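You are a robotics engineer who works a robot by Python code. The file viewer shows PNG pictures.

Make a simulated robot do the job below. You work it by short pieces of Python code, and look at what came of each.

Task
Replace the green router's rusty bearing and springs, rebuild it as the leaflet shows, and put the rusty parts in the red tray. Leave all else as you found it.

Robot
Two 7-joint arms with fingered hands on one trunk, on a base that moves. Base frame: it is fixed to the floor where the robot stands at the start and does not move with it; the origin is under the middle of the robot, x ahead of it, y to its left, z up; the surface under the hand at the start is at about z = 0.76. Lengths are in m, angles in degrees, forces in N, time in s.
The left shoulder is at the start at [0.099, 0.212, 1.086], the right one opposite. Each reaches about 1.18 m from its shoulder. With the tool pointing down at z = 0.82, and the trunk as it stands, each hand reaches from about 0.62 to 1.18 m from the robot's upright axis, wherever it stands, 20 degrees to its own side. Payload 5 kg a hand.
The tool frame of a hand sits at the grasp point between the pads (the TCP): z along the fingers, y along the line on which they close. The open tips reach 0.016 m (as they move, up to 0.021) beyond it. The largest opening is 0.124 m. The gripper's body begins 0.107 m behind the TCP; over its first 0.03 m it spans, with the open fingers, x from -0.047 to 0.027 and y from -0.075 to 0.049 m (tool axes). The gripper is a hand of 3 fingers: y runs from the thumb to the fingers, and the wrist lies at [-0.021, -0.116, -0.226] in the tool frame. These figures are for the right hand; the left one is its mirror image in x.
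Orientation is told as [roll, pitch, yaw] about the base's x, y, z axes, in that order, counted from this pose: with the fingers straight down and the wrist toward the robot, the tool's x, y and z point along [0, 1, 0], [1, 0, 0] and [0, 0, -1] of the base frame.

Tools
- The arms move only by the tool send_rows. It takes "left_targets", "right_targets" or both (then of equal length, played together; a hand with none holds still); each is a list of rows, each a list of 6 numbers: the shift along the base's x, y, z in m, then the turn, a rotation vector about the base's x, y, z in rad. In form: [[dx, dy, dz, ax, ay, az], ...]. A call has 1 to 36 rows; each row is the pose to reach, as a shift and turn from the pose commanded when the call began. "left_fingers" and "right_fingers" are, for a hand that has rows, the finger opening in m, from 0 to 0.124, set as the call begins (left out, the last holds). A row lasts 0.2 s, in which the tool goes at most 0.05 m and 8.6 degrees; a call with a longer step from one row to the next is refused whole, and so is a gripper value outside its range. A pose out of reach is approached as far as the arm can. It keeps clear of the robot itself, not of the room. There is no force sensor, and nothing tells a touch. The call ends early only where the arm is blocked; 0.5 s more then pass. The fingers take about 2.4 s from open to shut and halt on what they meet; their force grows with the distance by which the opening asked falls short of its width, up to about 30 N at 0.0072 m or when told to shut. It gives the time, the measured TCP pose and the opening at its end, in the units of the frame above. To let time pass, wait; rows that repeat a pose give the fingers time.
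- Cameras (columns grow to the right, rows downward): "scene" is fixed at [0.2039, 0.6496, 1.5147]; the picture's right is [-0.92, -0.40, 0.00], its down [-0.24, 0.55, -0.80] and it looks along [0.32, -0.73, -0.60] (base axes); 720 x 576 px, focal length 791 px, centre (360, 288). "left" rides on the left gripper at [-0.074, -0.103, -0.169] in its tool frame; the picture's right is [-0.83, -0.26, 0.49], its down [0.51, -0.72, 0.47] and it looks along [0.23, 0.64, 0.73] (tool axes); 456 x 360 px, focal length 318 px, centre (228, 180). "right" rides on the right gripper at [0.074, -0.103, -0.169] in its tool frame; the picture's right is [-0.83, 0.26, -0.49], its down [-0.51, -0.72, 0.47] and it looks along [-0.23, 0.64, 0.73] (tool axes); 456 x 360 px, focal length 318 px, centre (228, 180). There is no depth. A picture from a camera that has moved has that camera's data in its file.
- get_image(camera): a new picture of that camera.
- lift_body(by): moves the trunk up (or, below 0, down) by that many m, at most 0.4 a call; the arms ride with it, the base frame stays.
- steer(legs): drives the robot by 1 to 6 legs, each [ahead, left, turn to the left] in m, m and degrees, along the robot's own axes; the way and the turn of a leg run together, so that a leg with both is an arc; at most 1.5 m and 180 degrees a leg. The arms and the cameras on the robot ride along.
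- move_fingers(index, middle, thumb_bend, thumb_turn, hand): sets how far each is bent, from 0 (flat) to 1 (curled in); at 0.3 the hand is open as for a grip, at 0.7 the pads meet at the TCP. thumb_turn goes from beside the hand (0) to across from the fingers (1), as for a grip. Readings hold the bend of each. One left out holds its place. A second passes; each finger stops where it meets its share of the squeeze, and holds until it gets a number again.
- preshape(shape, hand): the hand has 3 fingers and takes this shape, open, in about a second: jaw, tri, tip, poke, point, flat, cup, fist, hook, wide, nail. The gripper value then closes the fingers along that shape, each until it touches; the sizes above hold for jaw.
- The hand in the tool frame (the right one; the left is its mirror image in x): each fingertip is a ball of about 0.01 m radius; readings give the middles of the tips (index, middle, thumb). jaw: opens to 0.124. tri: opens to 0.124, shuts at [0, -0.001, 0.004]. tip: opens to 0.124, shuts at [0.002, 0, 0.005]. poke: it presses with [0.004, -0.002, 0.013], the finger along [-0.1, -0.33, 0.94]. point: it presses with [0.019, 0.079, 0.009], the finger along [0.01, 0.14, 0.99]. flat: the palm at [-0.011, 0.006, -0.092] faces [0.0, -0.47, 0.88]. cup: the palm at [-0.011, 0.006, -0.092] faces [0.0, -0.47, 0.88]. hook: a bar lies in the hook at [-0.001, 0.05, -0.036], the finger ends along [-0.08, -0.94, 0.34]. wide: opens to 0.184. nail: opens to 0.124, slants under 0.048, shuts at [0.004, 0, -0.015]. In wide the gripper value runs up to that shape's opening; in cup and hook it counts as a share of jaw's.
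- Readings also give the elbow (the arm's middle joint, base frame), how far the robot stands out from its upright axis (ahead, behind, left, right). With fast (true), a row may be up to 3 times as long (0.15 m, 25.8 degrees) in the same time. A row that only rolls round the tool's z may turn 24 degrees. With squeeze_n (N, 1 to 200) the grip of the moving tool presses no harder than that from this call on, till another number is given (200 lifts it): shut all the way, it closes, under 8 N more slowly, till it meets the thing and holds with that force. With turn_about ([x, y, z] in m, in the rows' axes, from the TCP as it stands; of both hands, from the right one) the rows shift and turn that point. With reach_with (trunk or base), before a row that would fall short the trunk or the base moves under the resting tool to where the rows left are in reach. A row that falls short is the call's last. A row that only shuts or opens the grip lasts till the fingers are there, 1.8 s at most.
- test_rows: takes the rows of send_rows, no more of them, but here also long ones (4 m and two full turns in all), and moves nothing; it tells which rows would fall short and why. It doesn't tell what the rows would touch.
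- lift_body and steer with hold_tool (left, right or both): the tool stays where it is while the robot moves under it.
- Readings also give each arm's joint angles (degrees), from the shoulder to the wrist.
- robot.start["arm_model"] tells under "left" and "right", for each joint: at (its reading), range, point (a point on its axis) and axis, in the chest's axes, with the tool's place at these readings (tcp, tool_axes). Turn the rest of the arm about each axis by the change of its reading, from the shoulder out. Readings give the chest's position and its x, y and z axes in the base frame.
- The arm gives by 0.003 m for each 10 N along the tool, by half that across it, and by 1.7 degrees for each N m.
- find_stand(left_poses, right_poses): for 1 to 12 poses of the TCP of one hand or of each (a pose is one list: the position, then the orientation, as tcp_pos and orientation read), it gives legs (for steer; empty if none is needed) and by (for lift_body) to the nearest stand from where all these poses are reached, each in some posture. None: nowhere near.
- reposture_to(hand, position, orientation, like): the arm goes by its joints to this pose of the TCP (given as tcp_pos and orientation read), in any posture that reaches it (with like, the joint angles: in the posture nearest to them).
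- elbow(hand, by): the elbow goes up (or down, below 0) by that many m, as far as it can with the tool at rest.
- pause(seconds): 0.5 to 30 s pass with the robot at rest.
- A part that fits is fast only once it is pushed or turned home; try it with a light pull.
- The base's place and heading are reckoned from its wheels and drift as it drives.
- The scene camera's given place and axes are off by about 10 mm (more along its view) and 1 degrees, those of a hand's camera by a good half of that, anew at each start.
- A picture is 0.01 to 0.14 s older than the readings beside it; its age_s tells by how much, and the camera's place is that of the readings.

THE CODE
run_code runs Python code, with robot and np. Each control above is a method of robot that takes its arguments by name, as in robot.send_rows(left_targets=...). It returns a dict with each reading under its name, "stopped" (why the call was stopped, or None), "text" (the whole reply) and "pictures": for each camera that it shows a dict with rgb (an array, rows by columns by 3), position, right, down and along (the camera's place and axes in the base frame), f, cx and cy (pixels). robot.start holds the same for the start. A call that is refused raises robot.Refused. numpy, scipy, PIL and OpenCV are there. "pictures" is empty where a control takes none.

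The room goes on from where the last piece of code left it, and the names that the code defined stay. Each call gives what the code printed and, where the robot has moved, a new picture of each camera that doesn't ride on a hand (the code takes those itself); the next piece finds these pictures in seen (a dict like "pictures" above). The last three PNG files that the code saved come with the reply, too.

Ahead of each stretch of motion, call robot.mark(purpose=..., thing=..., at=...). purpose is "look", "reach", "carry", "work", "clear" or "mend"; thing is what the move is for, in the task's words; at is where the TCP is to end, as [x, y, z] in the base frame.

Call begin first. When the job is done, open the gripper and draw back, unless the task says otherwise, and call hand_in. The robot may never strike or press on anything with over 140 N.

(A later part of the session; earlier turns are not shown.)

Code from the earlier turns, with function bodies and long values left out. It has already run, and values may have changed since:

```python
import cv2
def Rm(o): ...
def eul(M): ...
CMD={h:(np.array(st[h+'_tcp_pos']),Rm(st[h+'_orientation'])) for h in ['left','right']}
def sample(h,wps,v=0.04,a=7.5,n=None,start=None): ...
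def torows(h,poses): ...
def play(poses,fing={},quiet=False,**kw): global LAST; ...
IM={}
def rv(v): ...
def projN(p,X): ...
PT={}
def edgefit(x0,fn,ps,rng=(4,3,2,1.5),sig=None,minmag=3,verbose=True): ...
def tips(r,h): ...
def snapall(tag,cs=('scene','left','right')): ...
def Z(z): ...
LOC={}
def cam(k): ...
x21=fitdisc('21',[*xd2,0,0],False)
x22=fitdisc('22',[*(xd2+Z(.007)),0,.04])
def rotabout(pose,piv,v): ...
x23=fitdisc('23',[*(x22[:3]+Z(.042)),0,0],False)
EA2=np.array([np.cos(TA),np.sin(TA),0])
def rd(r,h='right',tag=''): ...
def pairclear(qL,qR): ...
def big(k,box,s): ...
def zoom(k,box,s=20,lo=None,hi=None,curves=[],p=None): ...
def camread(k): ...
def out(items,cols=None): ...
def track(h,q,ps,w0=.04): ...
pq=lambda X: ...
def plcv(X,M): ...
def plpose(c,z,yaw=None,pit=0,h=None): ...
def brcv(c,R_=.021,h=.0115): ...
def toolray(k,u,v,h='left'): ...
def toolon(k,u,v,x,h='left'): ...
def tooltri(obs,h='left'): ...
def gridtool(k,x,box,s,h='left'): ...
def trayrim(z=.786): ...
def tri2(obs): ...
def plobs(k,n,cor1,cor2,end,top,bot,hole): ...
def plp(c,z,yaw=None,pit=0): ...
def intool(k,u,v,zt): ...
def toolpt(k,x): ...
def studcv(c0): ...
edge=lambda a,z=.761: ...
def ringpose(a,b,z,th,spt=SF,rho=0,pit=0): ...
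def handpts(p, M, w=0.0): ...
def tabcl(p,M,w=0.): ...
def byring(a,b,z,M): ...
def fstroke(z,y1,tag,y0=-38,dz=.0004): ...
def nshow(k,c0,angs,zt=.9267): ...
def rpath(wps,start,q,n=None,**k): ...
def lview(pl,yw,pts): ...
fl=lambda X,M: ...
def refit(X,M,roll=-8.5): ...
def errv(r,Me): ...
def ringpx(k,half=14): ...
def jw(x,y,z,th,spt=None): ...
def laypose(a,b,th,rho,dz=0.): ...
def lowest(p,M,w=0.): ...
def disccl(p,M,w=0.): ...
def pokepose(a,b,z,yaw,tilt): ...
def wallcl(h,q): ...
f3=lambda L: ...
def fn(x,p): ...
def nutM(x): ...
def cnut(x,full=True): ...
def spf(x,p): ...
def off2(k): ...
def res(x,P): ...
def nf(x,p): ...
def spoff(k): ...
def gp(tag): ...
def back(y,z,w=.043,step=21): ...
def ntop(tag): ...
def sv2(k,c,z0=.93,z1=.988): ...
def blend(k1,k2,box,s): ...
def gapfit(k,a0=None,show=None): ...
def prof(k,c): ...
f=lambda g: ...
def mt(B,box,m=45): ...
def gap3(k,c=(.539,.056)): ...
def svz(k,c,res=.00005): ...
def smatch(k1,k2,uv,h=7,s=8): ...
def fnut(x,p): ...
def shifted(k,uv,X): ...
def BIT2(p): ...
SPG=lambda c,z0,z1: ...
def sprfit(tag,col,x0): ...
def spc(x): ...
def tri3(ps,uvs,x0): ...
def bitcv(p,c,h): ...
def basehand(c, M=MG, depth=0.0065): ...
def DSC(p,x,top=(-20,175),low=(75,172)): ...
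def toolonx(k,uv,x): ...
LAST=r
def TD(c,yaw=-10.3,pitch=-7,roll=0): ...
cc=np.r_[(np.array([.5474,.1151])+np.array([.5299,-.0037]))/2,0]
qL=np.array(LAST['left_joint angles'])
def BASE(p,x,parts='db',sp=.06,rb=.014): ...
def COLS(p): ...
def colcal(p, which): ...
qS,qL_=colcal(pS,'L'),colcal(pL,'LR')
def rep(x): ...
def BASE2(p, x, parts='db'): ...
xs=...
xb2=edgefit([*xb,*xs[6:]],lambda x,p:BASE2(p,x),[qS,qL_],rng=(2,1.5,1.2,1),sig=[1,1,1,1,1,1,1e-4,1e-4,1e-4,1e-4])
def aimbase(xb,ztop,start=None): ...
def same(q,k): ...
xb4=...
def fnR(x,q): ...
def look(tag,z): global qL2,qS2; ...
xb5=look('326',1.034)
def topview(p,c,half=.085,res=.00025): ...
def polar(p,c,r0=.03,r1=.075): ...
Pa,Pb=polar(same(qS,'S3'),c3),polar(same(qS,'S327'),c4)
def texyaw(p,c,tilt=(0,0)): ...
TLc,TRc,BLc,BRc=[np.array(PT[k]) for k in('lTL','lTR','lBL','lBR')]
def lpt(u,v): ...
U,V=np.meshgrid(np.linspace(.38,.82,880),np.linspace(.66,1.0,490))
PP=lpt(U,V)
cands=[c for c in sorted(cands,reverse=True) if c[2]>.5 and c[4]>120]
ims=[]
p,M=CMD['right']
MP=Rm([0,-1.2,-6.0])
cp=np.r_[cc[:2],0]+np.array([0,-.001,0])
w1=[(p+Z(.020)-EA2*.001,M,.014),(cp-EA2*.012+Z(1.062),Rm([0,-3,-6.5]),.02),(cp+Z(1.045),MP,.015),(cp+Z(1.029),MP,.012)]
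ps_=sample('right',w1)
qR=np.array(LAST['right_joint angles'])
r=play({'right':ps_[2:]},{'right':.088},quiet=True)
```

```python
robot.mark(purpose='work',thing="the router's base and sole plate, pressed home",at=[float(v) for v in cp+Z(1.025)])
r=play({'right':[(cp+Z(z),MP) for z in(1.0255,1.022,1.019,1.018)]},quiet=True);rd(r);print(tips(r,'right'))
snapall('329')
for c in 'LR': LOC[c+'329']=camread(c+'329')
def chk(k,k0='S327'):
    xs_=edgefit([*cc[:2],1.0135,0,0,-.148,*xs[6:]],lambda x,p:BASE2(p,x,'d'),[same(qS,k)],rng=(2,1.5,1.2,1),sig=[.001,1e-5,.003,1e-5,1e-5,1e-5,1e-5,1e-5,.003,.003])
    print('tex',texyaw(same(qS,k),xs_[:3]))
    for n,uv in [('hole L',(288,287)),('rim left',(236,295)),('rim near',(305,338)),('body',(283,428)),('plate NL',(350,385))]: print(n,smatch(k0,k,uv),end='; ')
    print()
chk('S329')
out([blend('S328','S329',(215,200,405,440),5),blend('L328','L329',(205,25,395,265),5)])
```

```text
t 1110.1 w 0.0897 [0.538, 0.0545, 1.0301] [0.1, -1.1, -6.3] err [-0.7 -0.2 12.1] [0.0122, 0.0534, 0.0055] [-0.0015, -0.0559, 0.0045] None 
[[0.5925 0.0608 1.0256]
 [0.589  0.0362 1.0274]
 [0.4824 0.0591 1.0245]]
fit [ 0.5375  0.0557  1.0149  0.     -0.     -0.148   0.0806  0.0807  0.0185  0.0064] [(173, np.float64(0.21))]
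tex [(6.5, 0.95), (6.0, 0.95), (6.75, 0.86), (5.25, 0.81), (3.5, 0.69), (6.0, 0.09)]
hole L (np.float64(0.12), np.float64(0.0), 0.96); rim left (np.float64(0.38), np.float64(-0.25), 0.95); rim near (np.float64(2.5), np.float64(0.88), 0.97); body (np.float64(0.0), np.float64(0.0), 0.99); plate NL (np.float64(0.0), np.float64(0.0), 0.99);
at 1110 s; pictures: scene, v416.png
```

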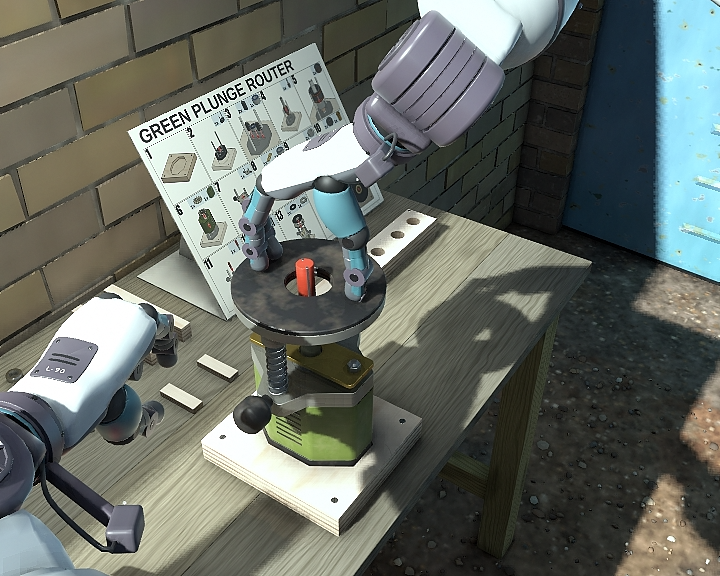

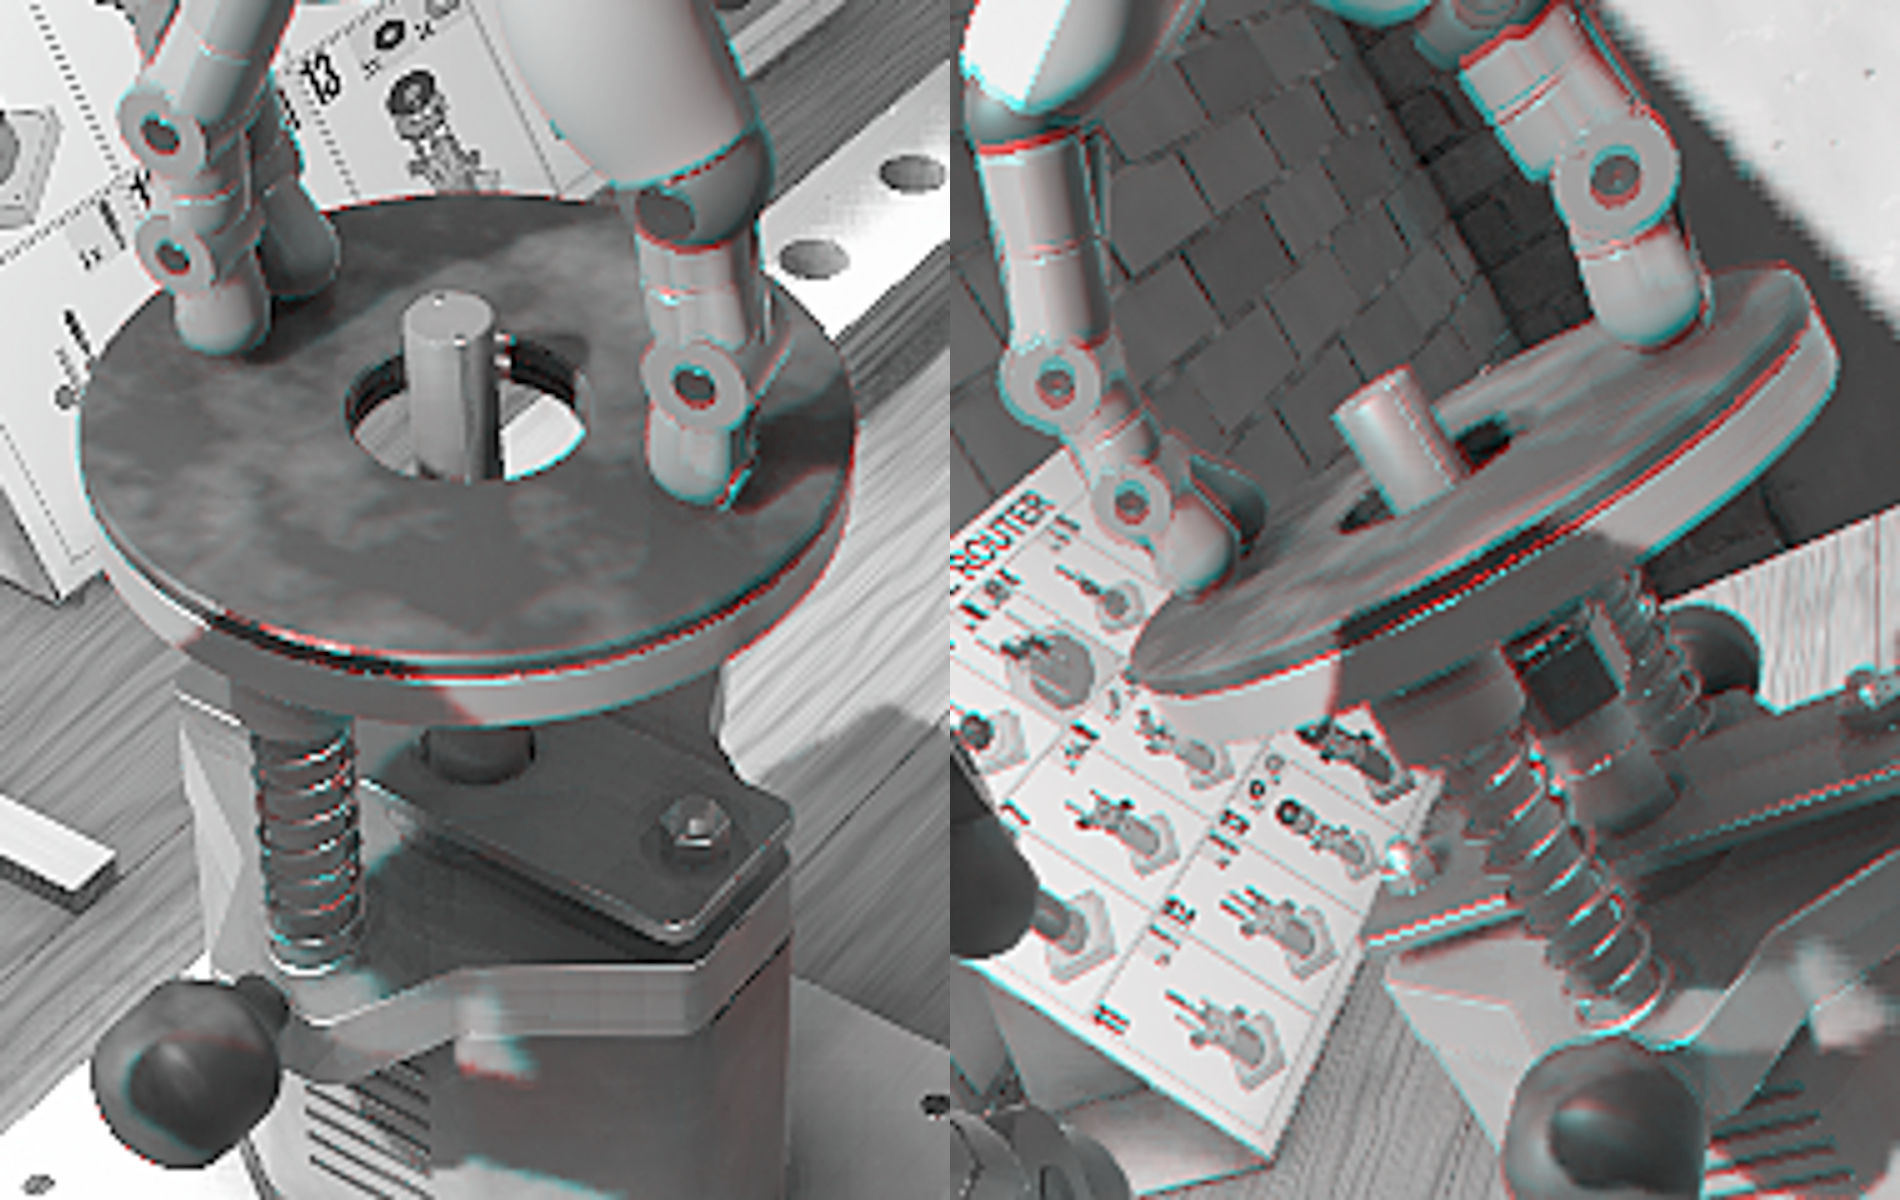

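```python
print(LAST['chest position'],IM['S328']['last']['chest position'],LAST['left_tcp_pos'],IM['S328']['last']['left_tcp_pos'])
cv_=np.r_[cc[:2],0]
def tw(a,z): return rotabout((cp+Z(z),MP),cv_,[0,0,a])
print(eul(tw(-5.5,1.02)[1]))
```

```text
[-0.0576, 0.001, 1.1892] [-0.056, 0.0004, 1.1882] [0.5869, 0.2482, 1.0175] [0.5889, 0.2483, 1.0162]
[ 0.     -1.2    38.8732]
at 1110 s; pictures: none, as the robot has not moved
```

```python
def tw(a,z): return rotabout((cp+Z(z),MP),cv_,[0,0,np.radians(a)])
print(eul(tw(-6,1.02)[1]))
robot.mark(purpose='work',thing="the router's sole plate, turned back as found",at=[float(v) for v in cp+Z(1.025)])
r=play({'right':[tw(-.5,1.0215),tw(-2.5,1.0225),tw(-4.5,1.0225),tw(-6.2,1.0225),tw(-6.2,1.0225)]},quiet=True);rd(r);print(tips(r,'right'))
snapall('330')
for c in 'LR': LOC[c+'330']=camread(c+'330')
chk('S330')
out([blend('S3','S330',(215,200,405,470),5),big('L330',(205,25,395,295),5)])
```

```text
[  0.   -1.2 -12. ]
 t 1111.6 w 0.0859 [0.5375, 0.0546, 1.0306] [0.3, -1.1, -11.7] err [-1.  -0.1  8.1] [0.0114, 0.05, 0.0049] [-0.0013, -0.0539, 0.0044] None 
[[0.5889 0.0556 1.0267]
 [0.5879 0.0324 1.0264]
 [0.4846 0.0643 1.0252]]
fit [ 0.5382  0.0557  1.0142  0.     -0.     -0.148   0.0806  0.0807  0.0175  0.0052] [(164, np.float64(0.2))]
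tex [(5.5, 0.95), (5.25, 0.98), (5.5, 0.93), (5.0, 0.91), (0.25, 0.33), (11.75, 0.24)]
hole L (np.float64(-0.12), np.float64(-0.12), 0.98); rim left (np.float64(-0.12), np.float64(-0.12), 0.97); rim near (np.float64(0.75), np.float64(0.75), 0.76); body (np.float64(0.0), np.float64(0.0), 1.0); plate NL (np.float64(0.0), np.float64(0.0), 0.99);
at 1112 s; pictures: scene, v417.png
```

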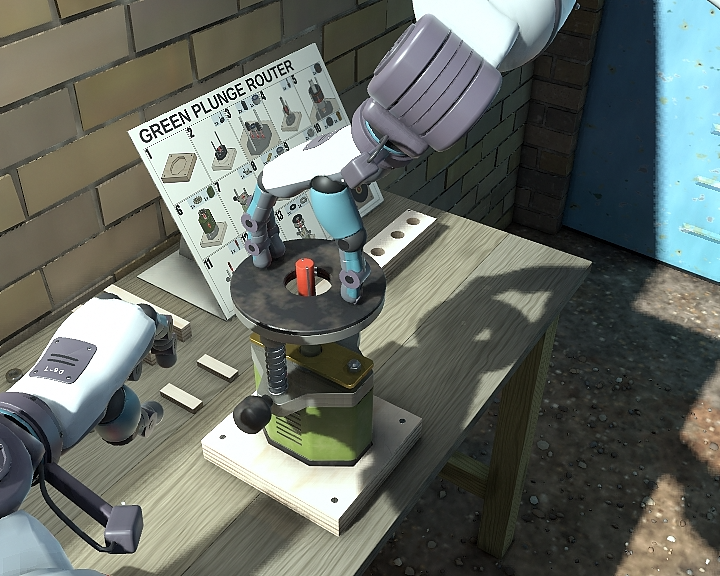

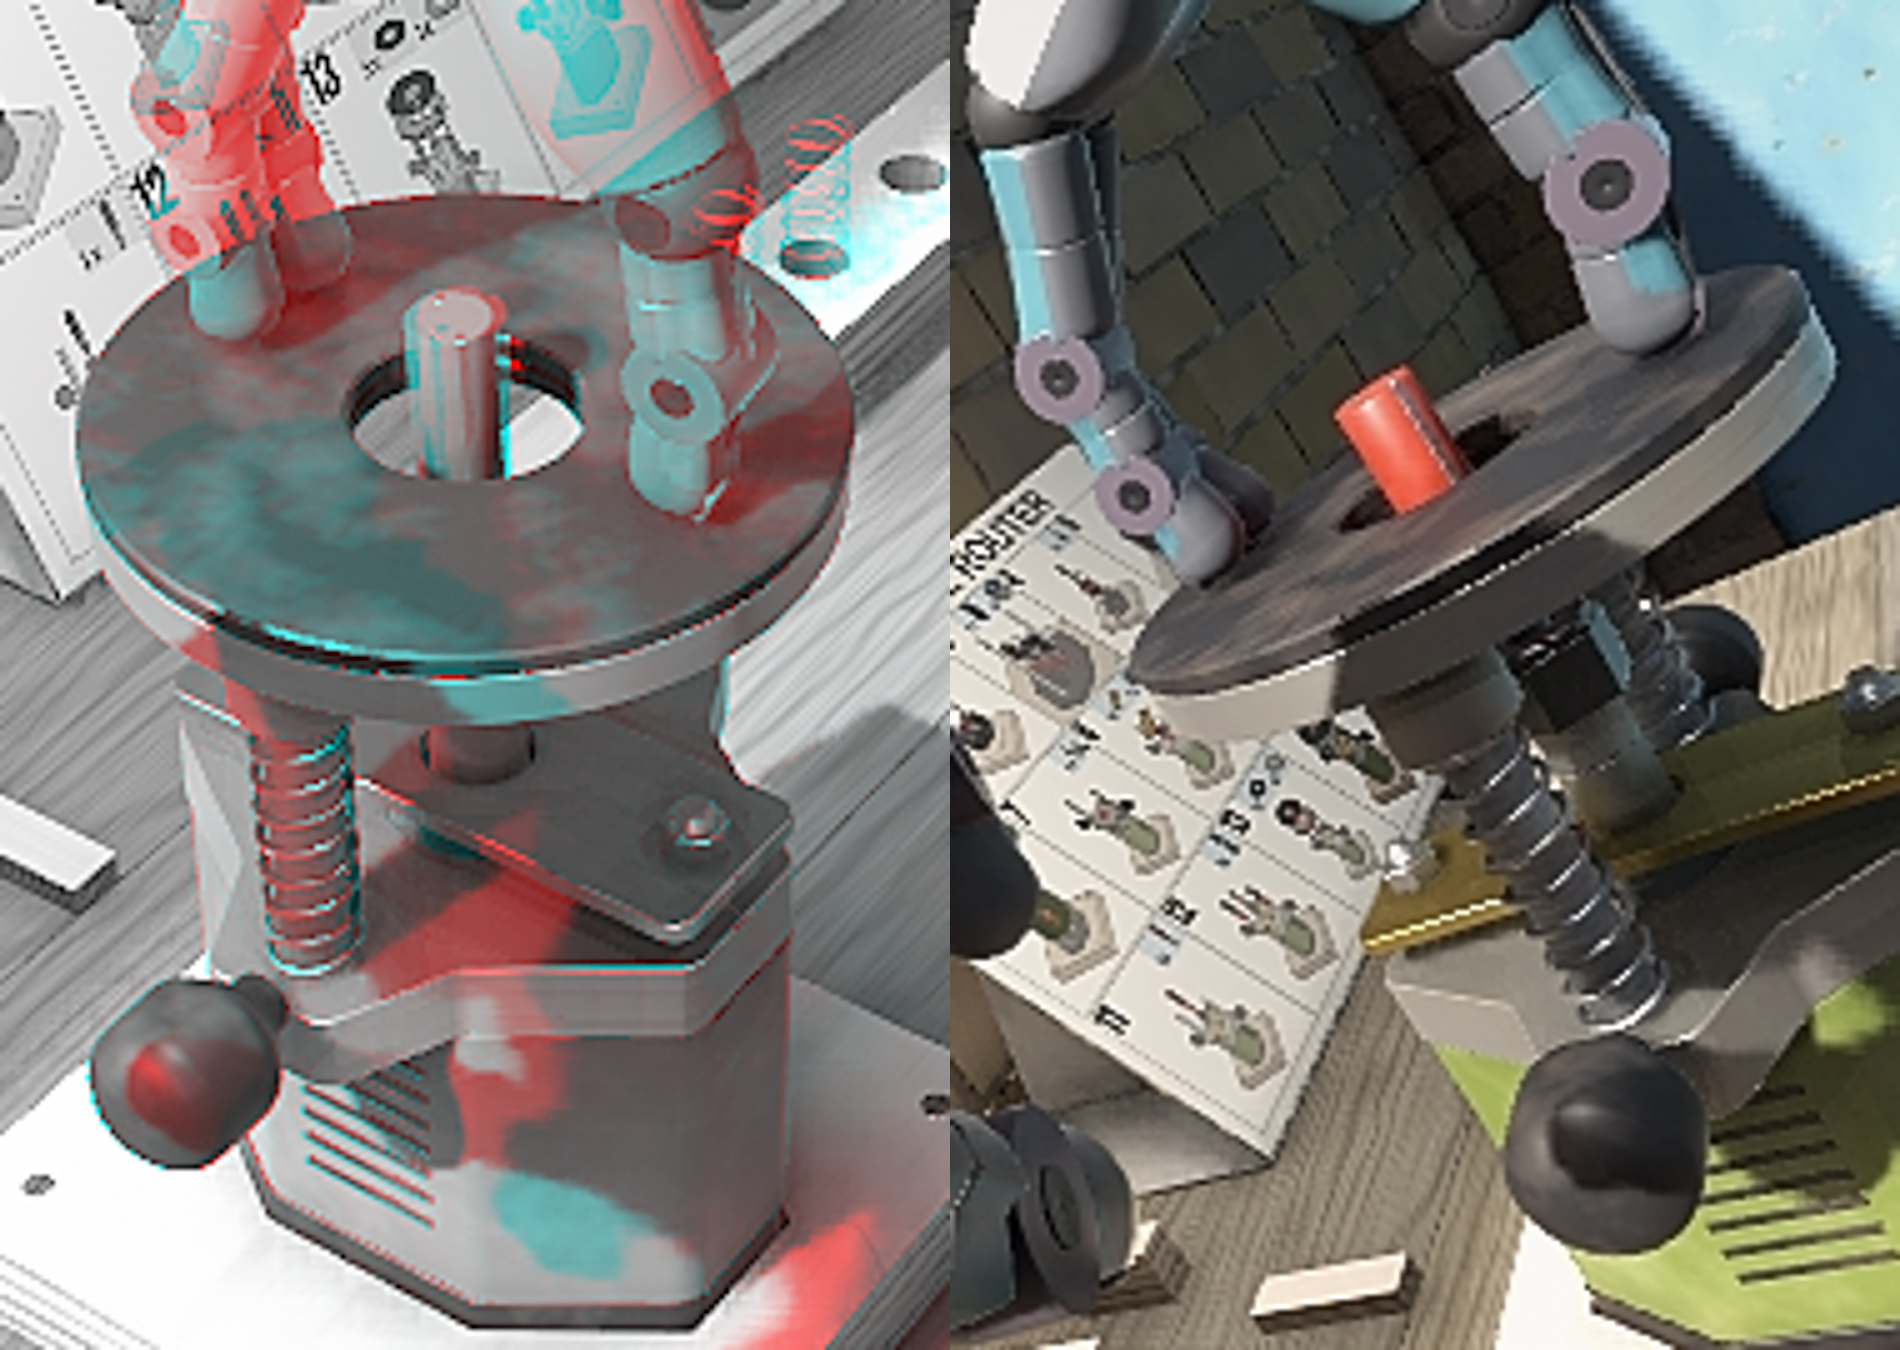

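```python
p,M=CMD['right']
pe=np.array([.50,-.03,1.14])
robot.mark(purpose='clear',thing="the rebuilt router",at=[float(v) for v in pe])
ps_=sample('right',[(p+Z(.022),M,.015),(p+Z(.06),M,.03),(pe,Rm([0,-6,-8]),.04)])
print(robot.test_rows(right_targets=torows('right',ps_))['text'])
play({'right':ps_[:2]},quiet=True)
r=play({'right':ps_[2:]},{'right':.124},quiet=True);rd(r)
snapall('331')
for c in 'LR': LOC[c+'331']=camread(c+'331')
chk('S331');chk('S331','S3')
qL3=colcal(cam('L331'),'') if False else cam('L331')
out([big('S3',(220,225,400,475),5),big('S331',(220,225,400,475),5)])
out([cv2.resize(IM[k]['rgb'],None,fx=2,fy=2,interpolation=cv2.INTER_CUBIC) for k in ['L331','R331']])
```

```text
every row is in reach
right fingertips at the last pose, as now bent (base frame): [[0.552, -0.025, 1.144], [0.552, -0.049, 1.144], [0.447, -0.023, 1.134]]
 t 1114.0 w 0.1196 [0.4989, -0.0283, 1.1476] [0.1, -5.9, -8.2] err [-1.1  1.7  7.6] [0.0116, 0.0709, 0.004] [0.0006, -0.0722, 0.0021] None 
fit [ 0.5386  0.0557  1.0136 -0.      0.     -0.148   0.0806  0.0807  0.0169  0.0045] [(179, np.float64(0.19))]
tex [(5.25, 0.95), (5.75, 0.98), (5.75, 0.93), (5.5, 0.91), (6.0, 0.93), (5.75, 0.99)]
hole L (np.float64(-0.12), np.float64(0.0), 0.98); rim left (np.float64(-0.12), np.float64(0.0), 0.97); rim near (np.float64(1.0), np.float64(0.0), 0.98); body (np.float64(0.0), np.float64(0.0), 1.0); plate NL (np.float64(0.0), np.float64(0.0), 0.99); 
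fit [ 0.5386  0.0557  1.0136 -0.      0.     -0.148   0.0806  0.0807  0.0169  0.0045] [(179, np.float64(0.19))]
tex [(5.25, 0.95), (5.75, 0.98), (5.75, 0.93), (5.5, 0.91), (6.0, 0.93), (5.75, 0.99)]
hole L (np.float64(0.0), np.float64(-0.12), 0.93); rim left (np.float64(-0.12), np.float64(-1.75), 0.87); rim near (np.float64(-1.62), np.float64(-0.12), 0.81); body (np.float64(1.25), np.float64(0.0), 0.98); plate NL (np.float64(0.25), np.float64(0.0), 0.9);
at 1114 s; pictures: scene, v418.png, v419.png
```

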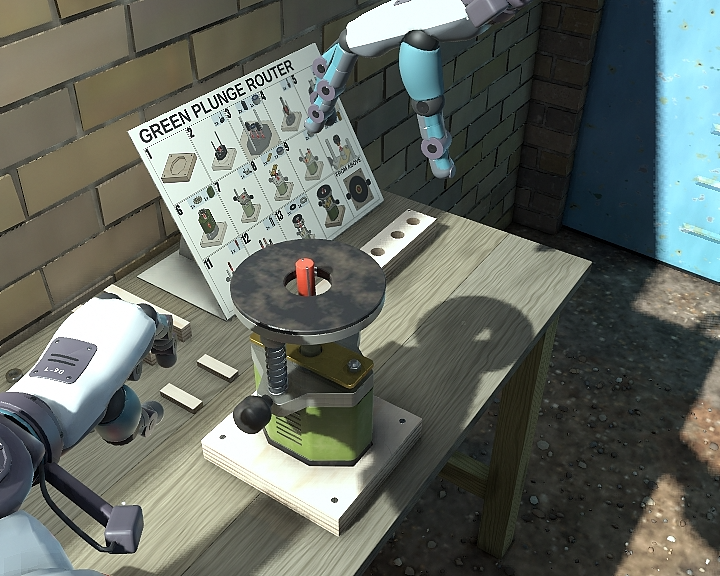

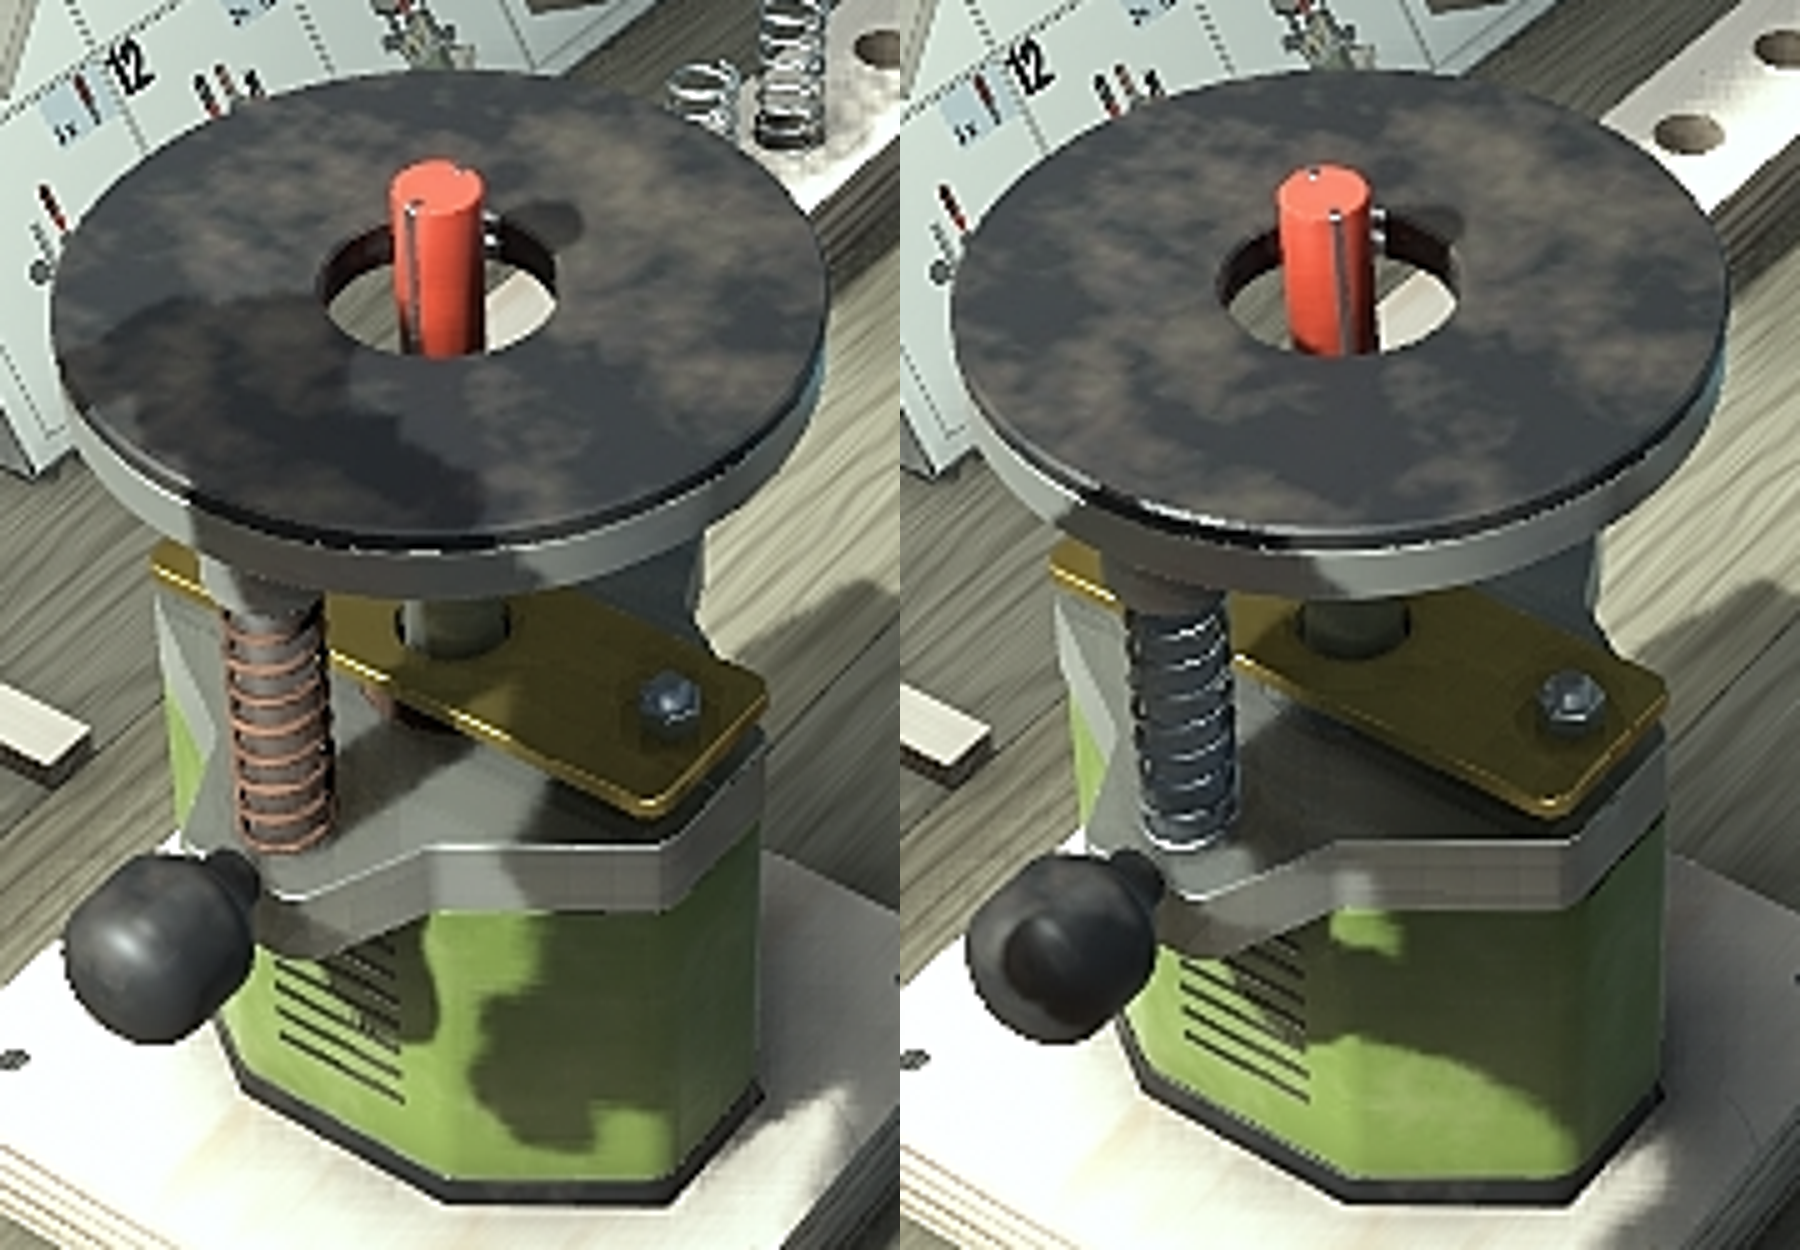

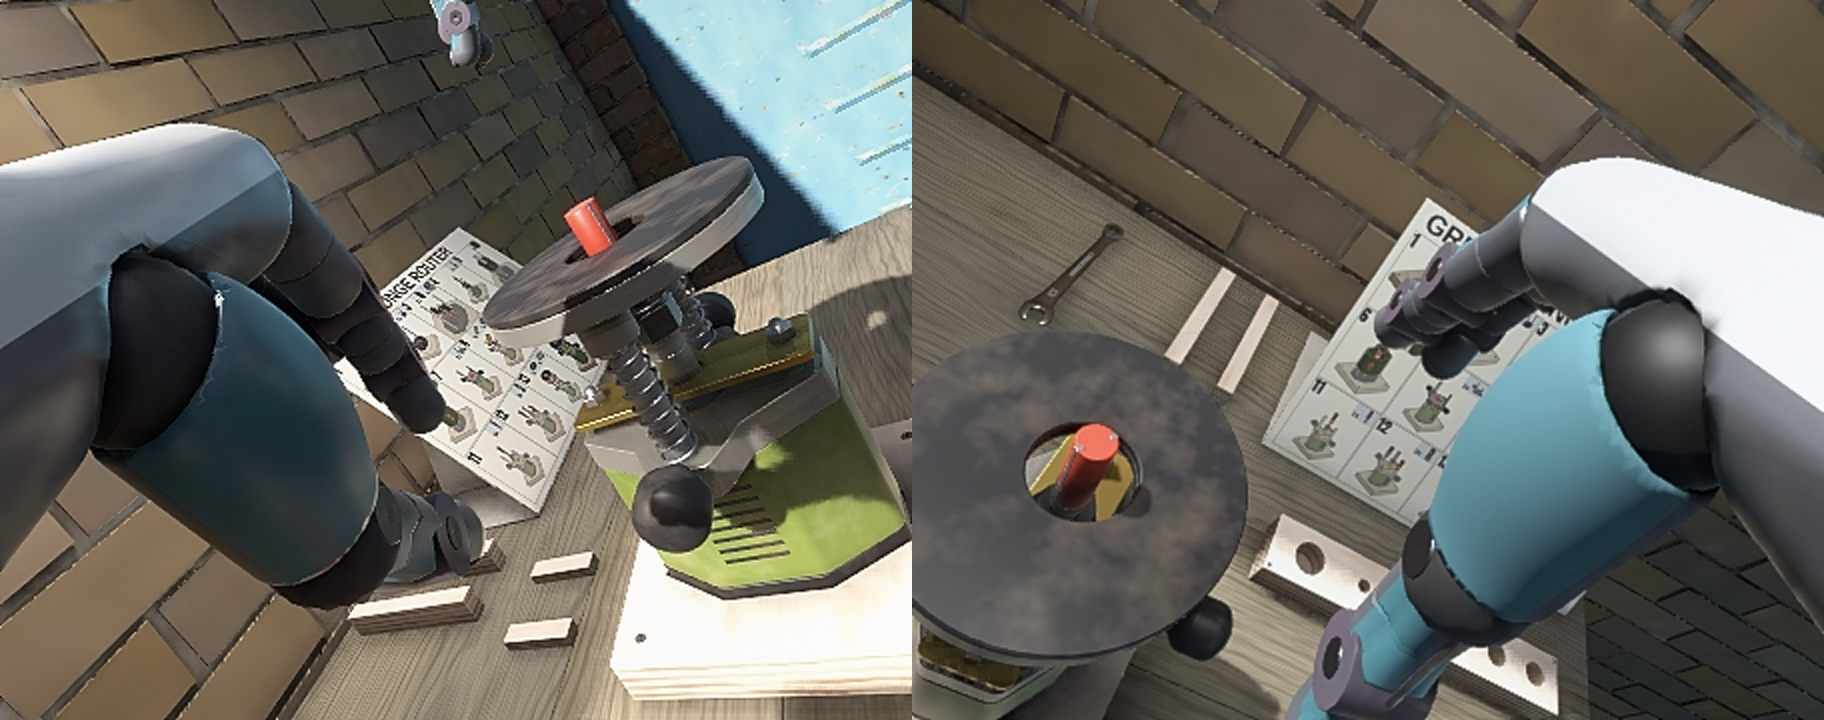

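```python
ks=[k for k in ['S3','S12','S21','S300','S305','S310','S315','S323','S327','S328','S331'] if k in IM]
out([zoom(k,(290,250,328,300),12,lo=0,hi=255) for k in ks],4);print(ks)
def bitfit(k):
    a=IM[k]['rgb'][250:292,290:328].astype(float);red=np.clip((a[...,0]-a[...,1]-30)/50,0,1)
    row=red[22:27].mean(0);xs_=np.arange(290,328)+.5
    idx=np.where(row>.5)[0];col=red[:,int(idx.mean())-3:int(idx.mean())+4].mean(1)
    return idx.min()+290,idx.max()+291,round(250+(1-col[:14]).sum(),2)
for k in ks:
    try: print(k,bitfit(k))
    except Exception as e: print(k,'-')
print([k for k in IM if k[0]=='S' and k[1:].isdigit() and int(k[1:])>=285])
```

```text
['S3', 'S12', 'S21', 'S300', 'S305', 'S310', 'S315', 'S323', 'S327', 'S328', 'S331']
S3 (np.int64(299), np.int64(315), np.float64(257.19))
S12 (np.int64(299), np.int64(315), np.float64(257.35))
code527:6: RuntimeWarning: Mean of empty slice.
  idx=np.where(row>.5)[0];col=red[:,int(idx.mean())-3:int(idx.mean())+4].mean(1)
numpy/_core/_methods.py:144: RuntimeWarning: invalid value encountered in scalar divide
  ret = ret.dtype.type(ret / rcount)
S21 -
S300 -
S305 -
S310 (np.int64(312), np.int64(314), np.float64(264.0))
S315 (np.int64(299), np.int64(315), np.float64(259.09))
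S323 (np.int64(299), np.int64(315), np.float64(259.02))
S327 (np.int64(296), np.int64(306), np.float64(263.68))
S328 (np.int64(296), np.int64(312), np.float64(259.19))
S331 (np.int64(296), np.int64(312), np.float64(259.24))
['S285', 'S286', 'S287', 'S288', 'S289', 'S290', 'S291', 'S292', 'S293', 'S294', 'S295', 'S296', 'S297', 'S298', 'S299', 'S300', 'S301', 'S302', 'S303', 'S304', 'S305', 'S306', 'S307', 'S308', 'S309', 'S310', 'S311', 'S312', 'S313', 'S314', 'S315', 'S316', 'S317', 'S318', 'S322', 'S323', 'S324', 'S325', 'S326', 'S327', 'S328', 'S329', 'S330', 'S331']
at 1114 s; pictures: v420.png
```

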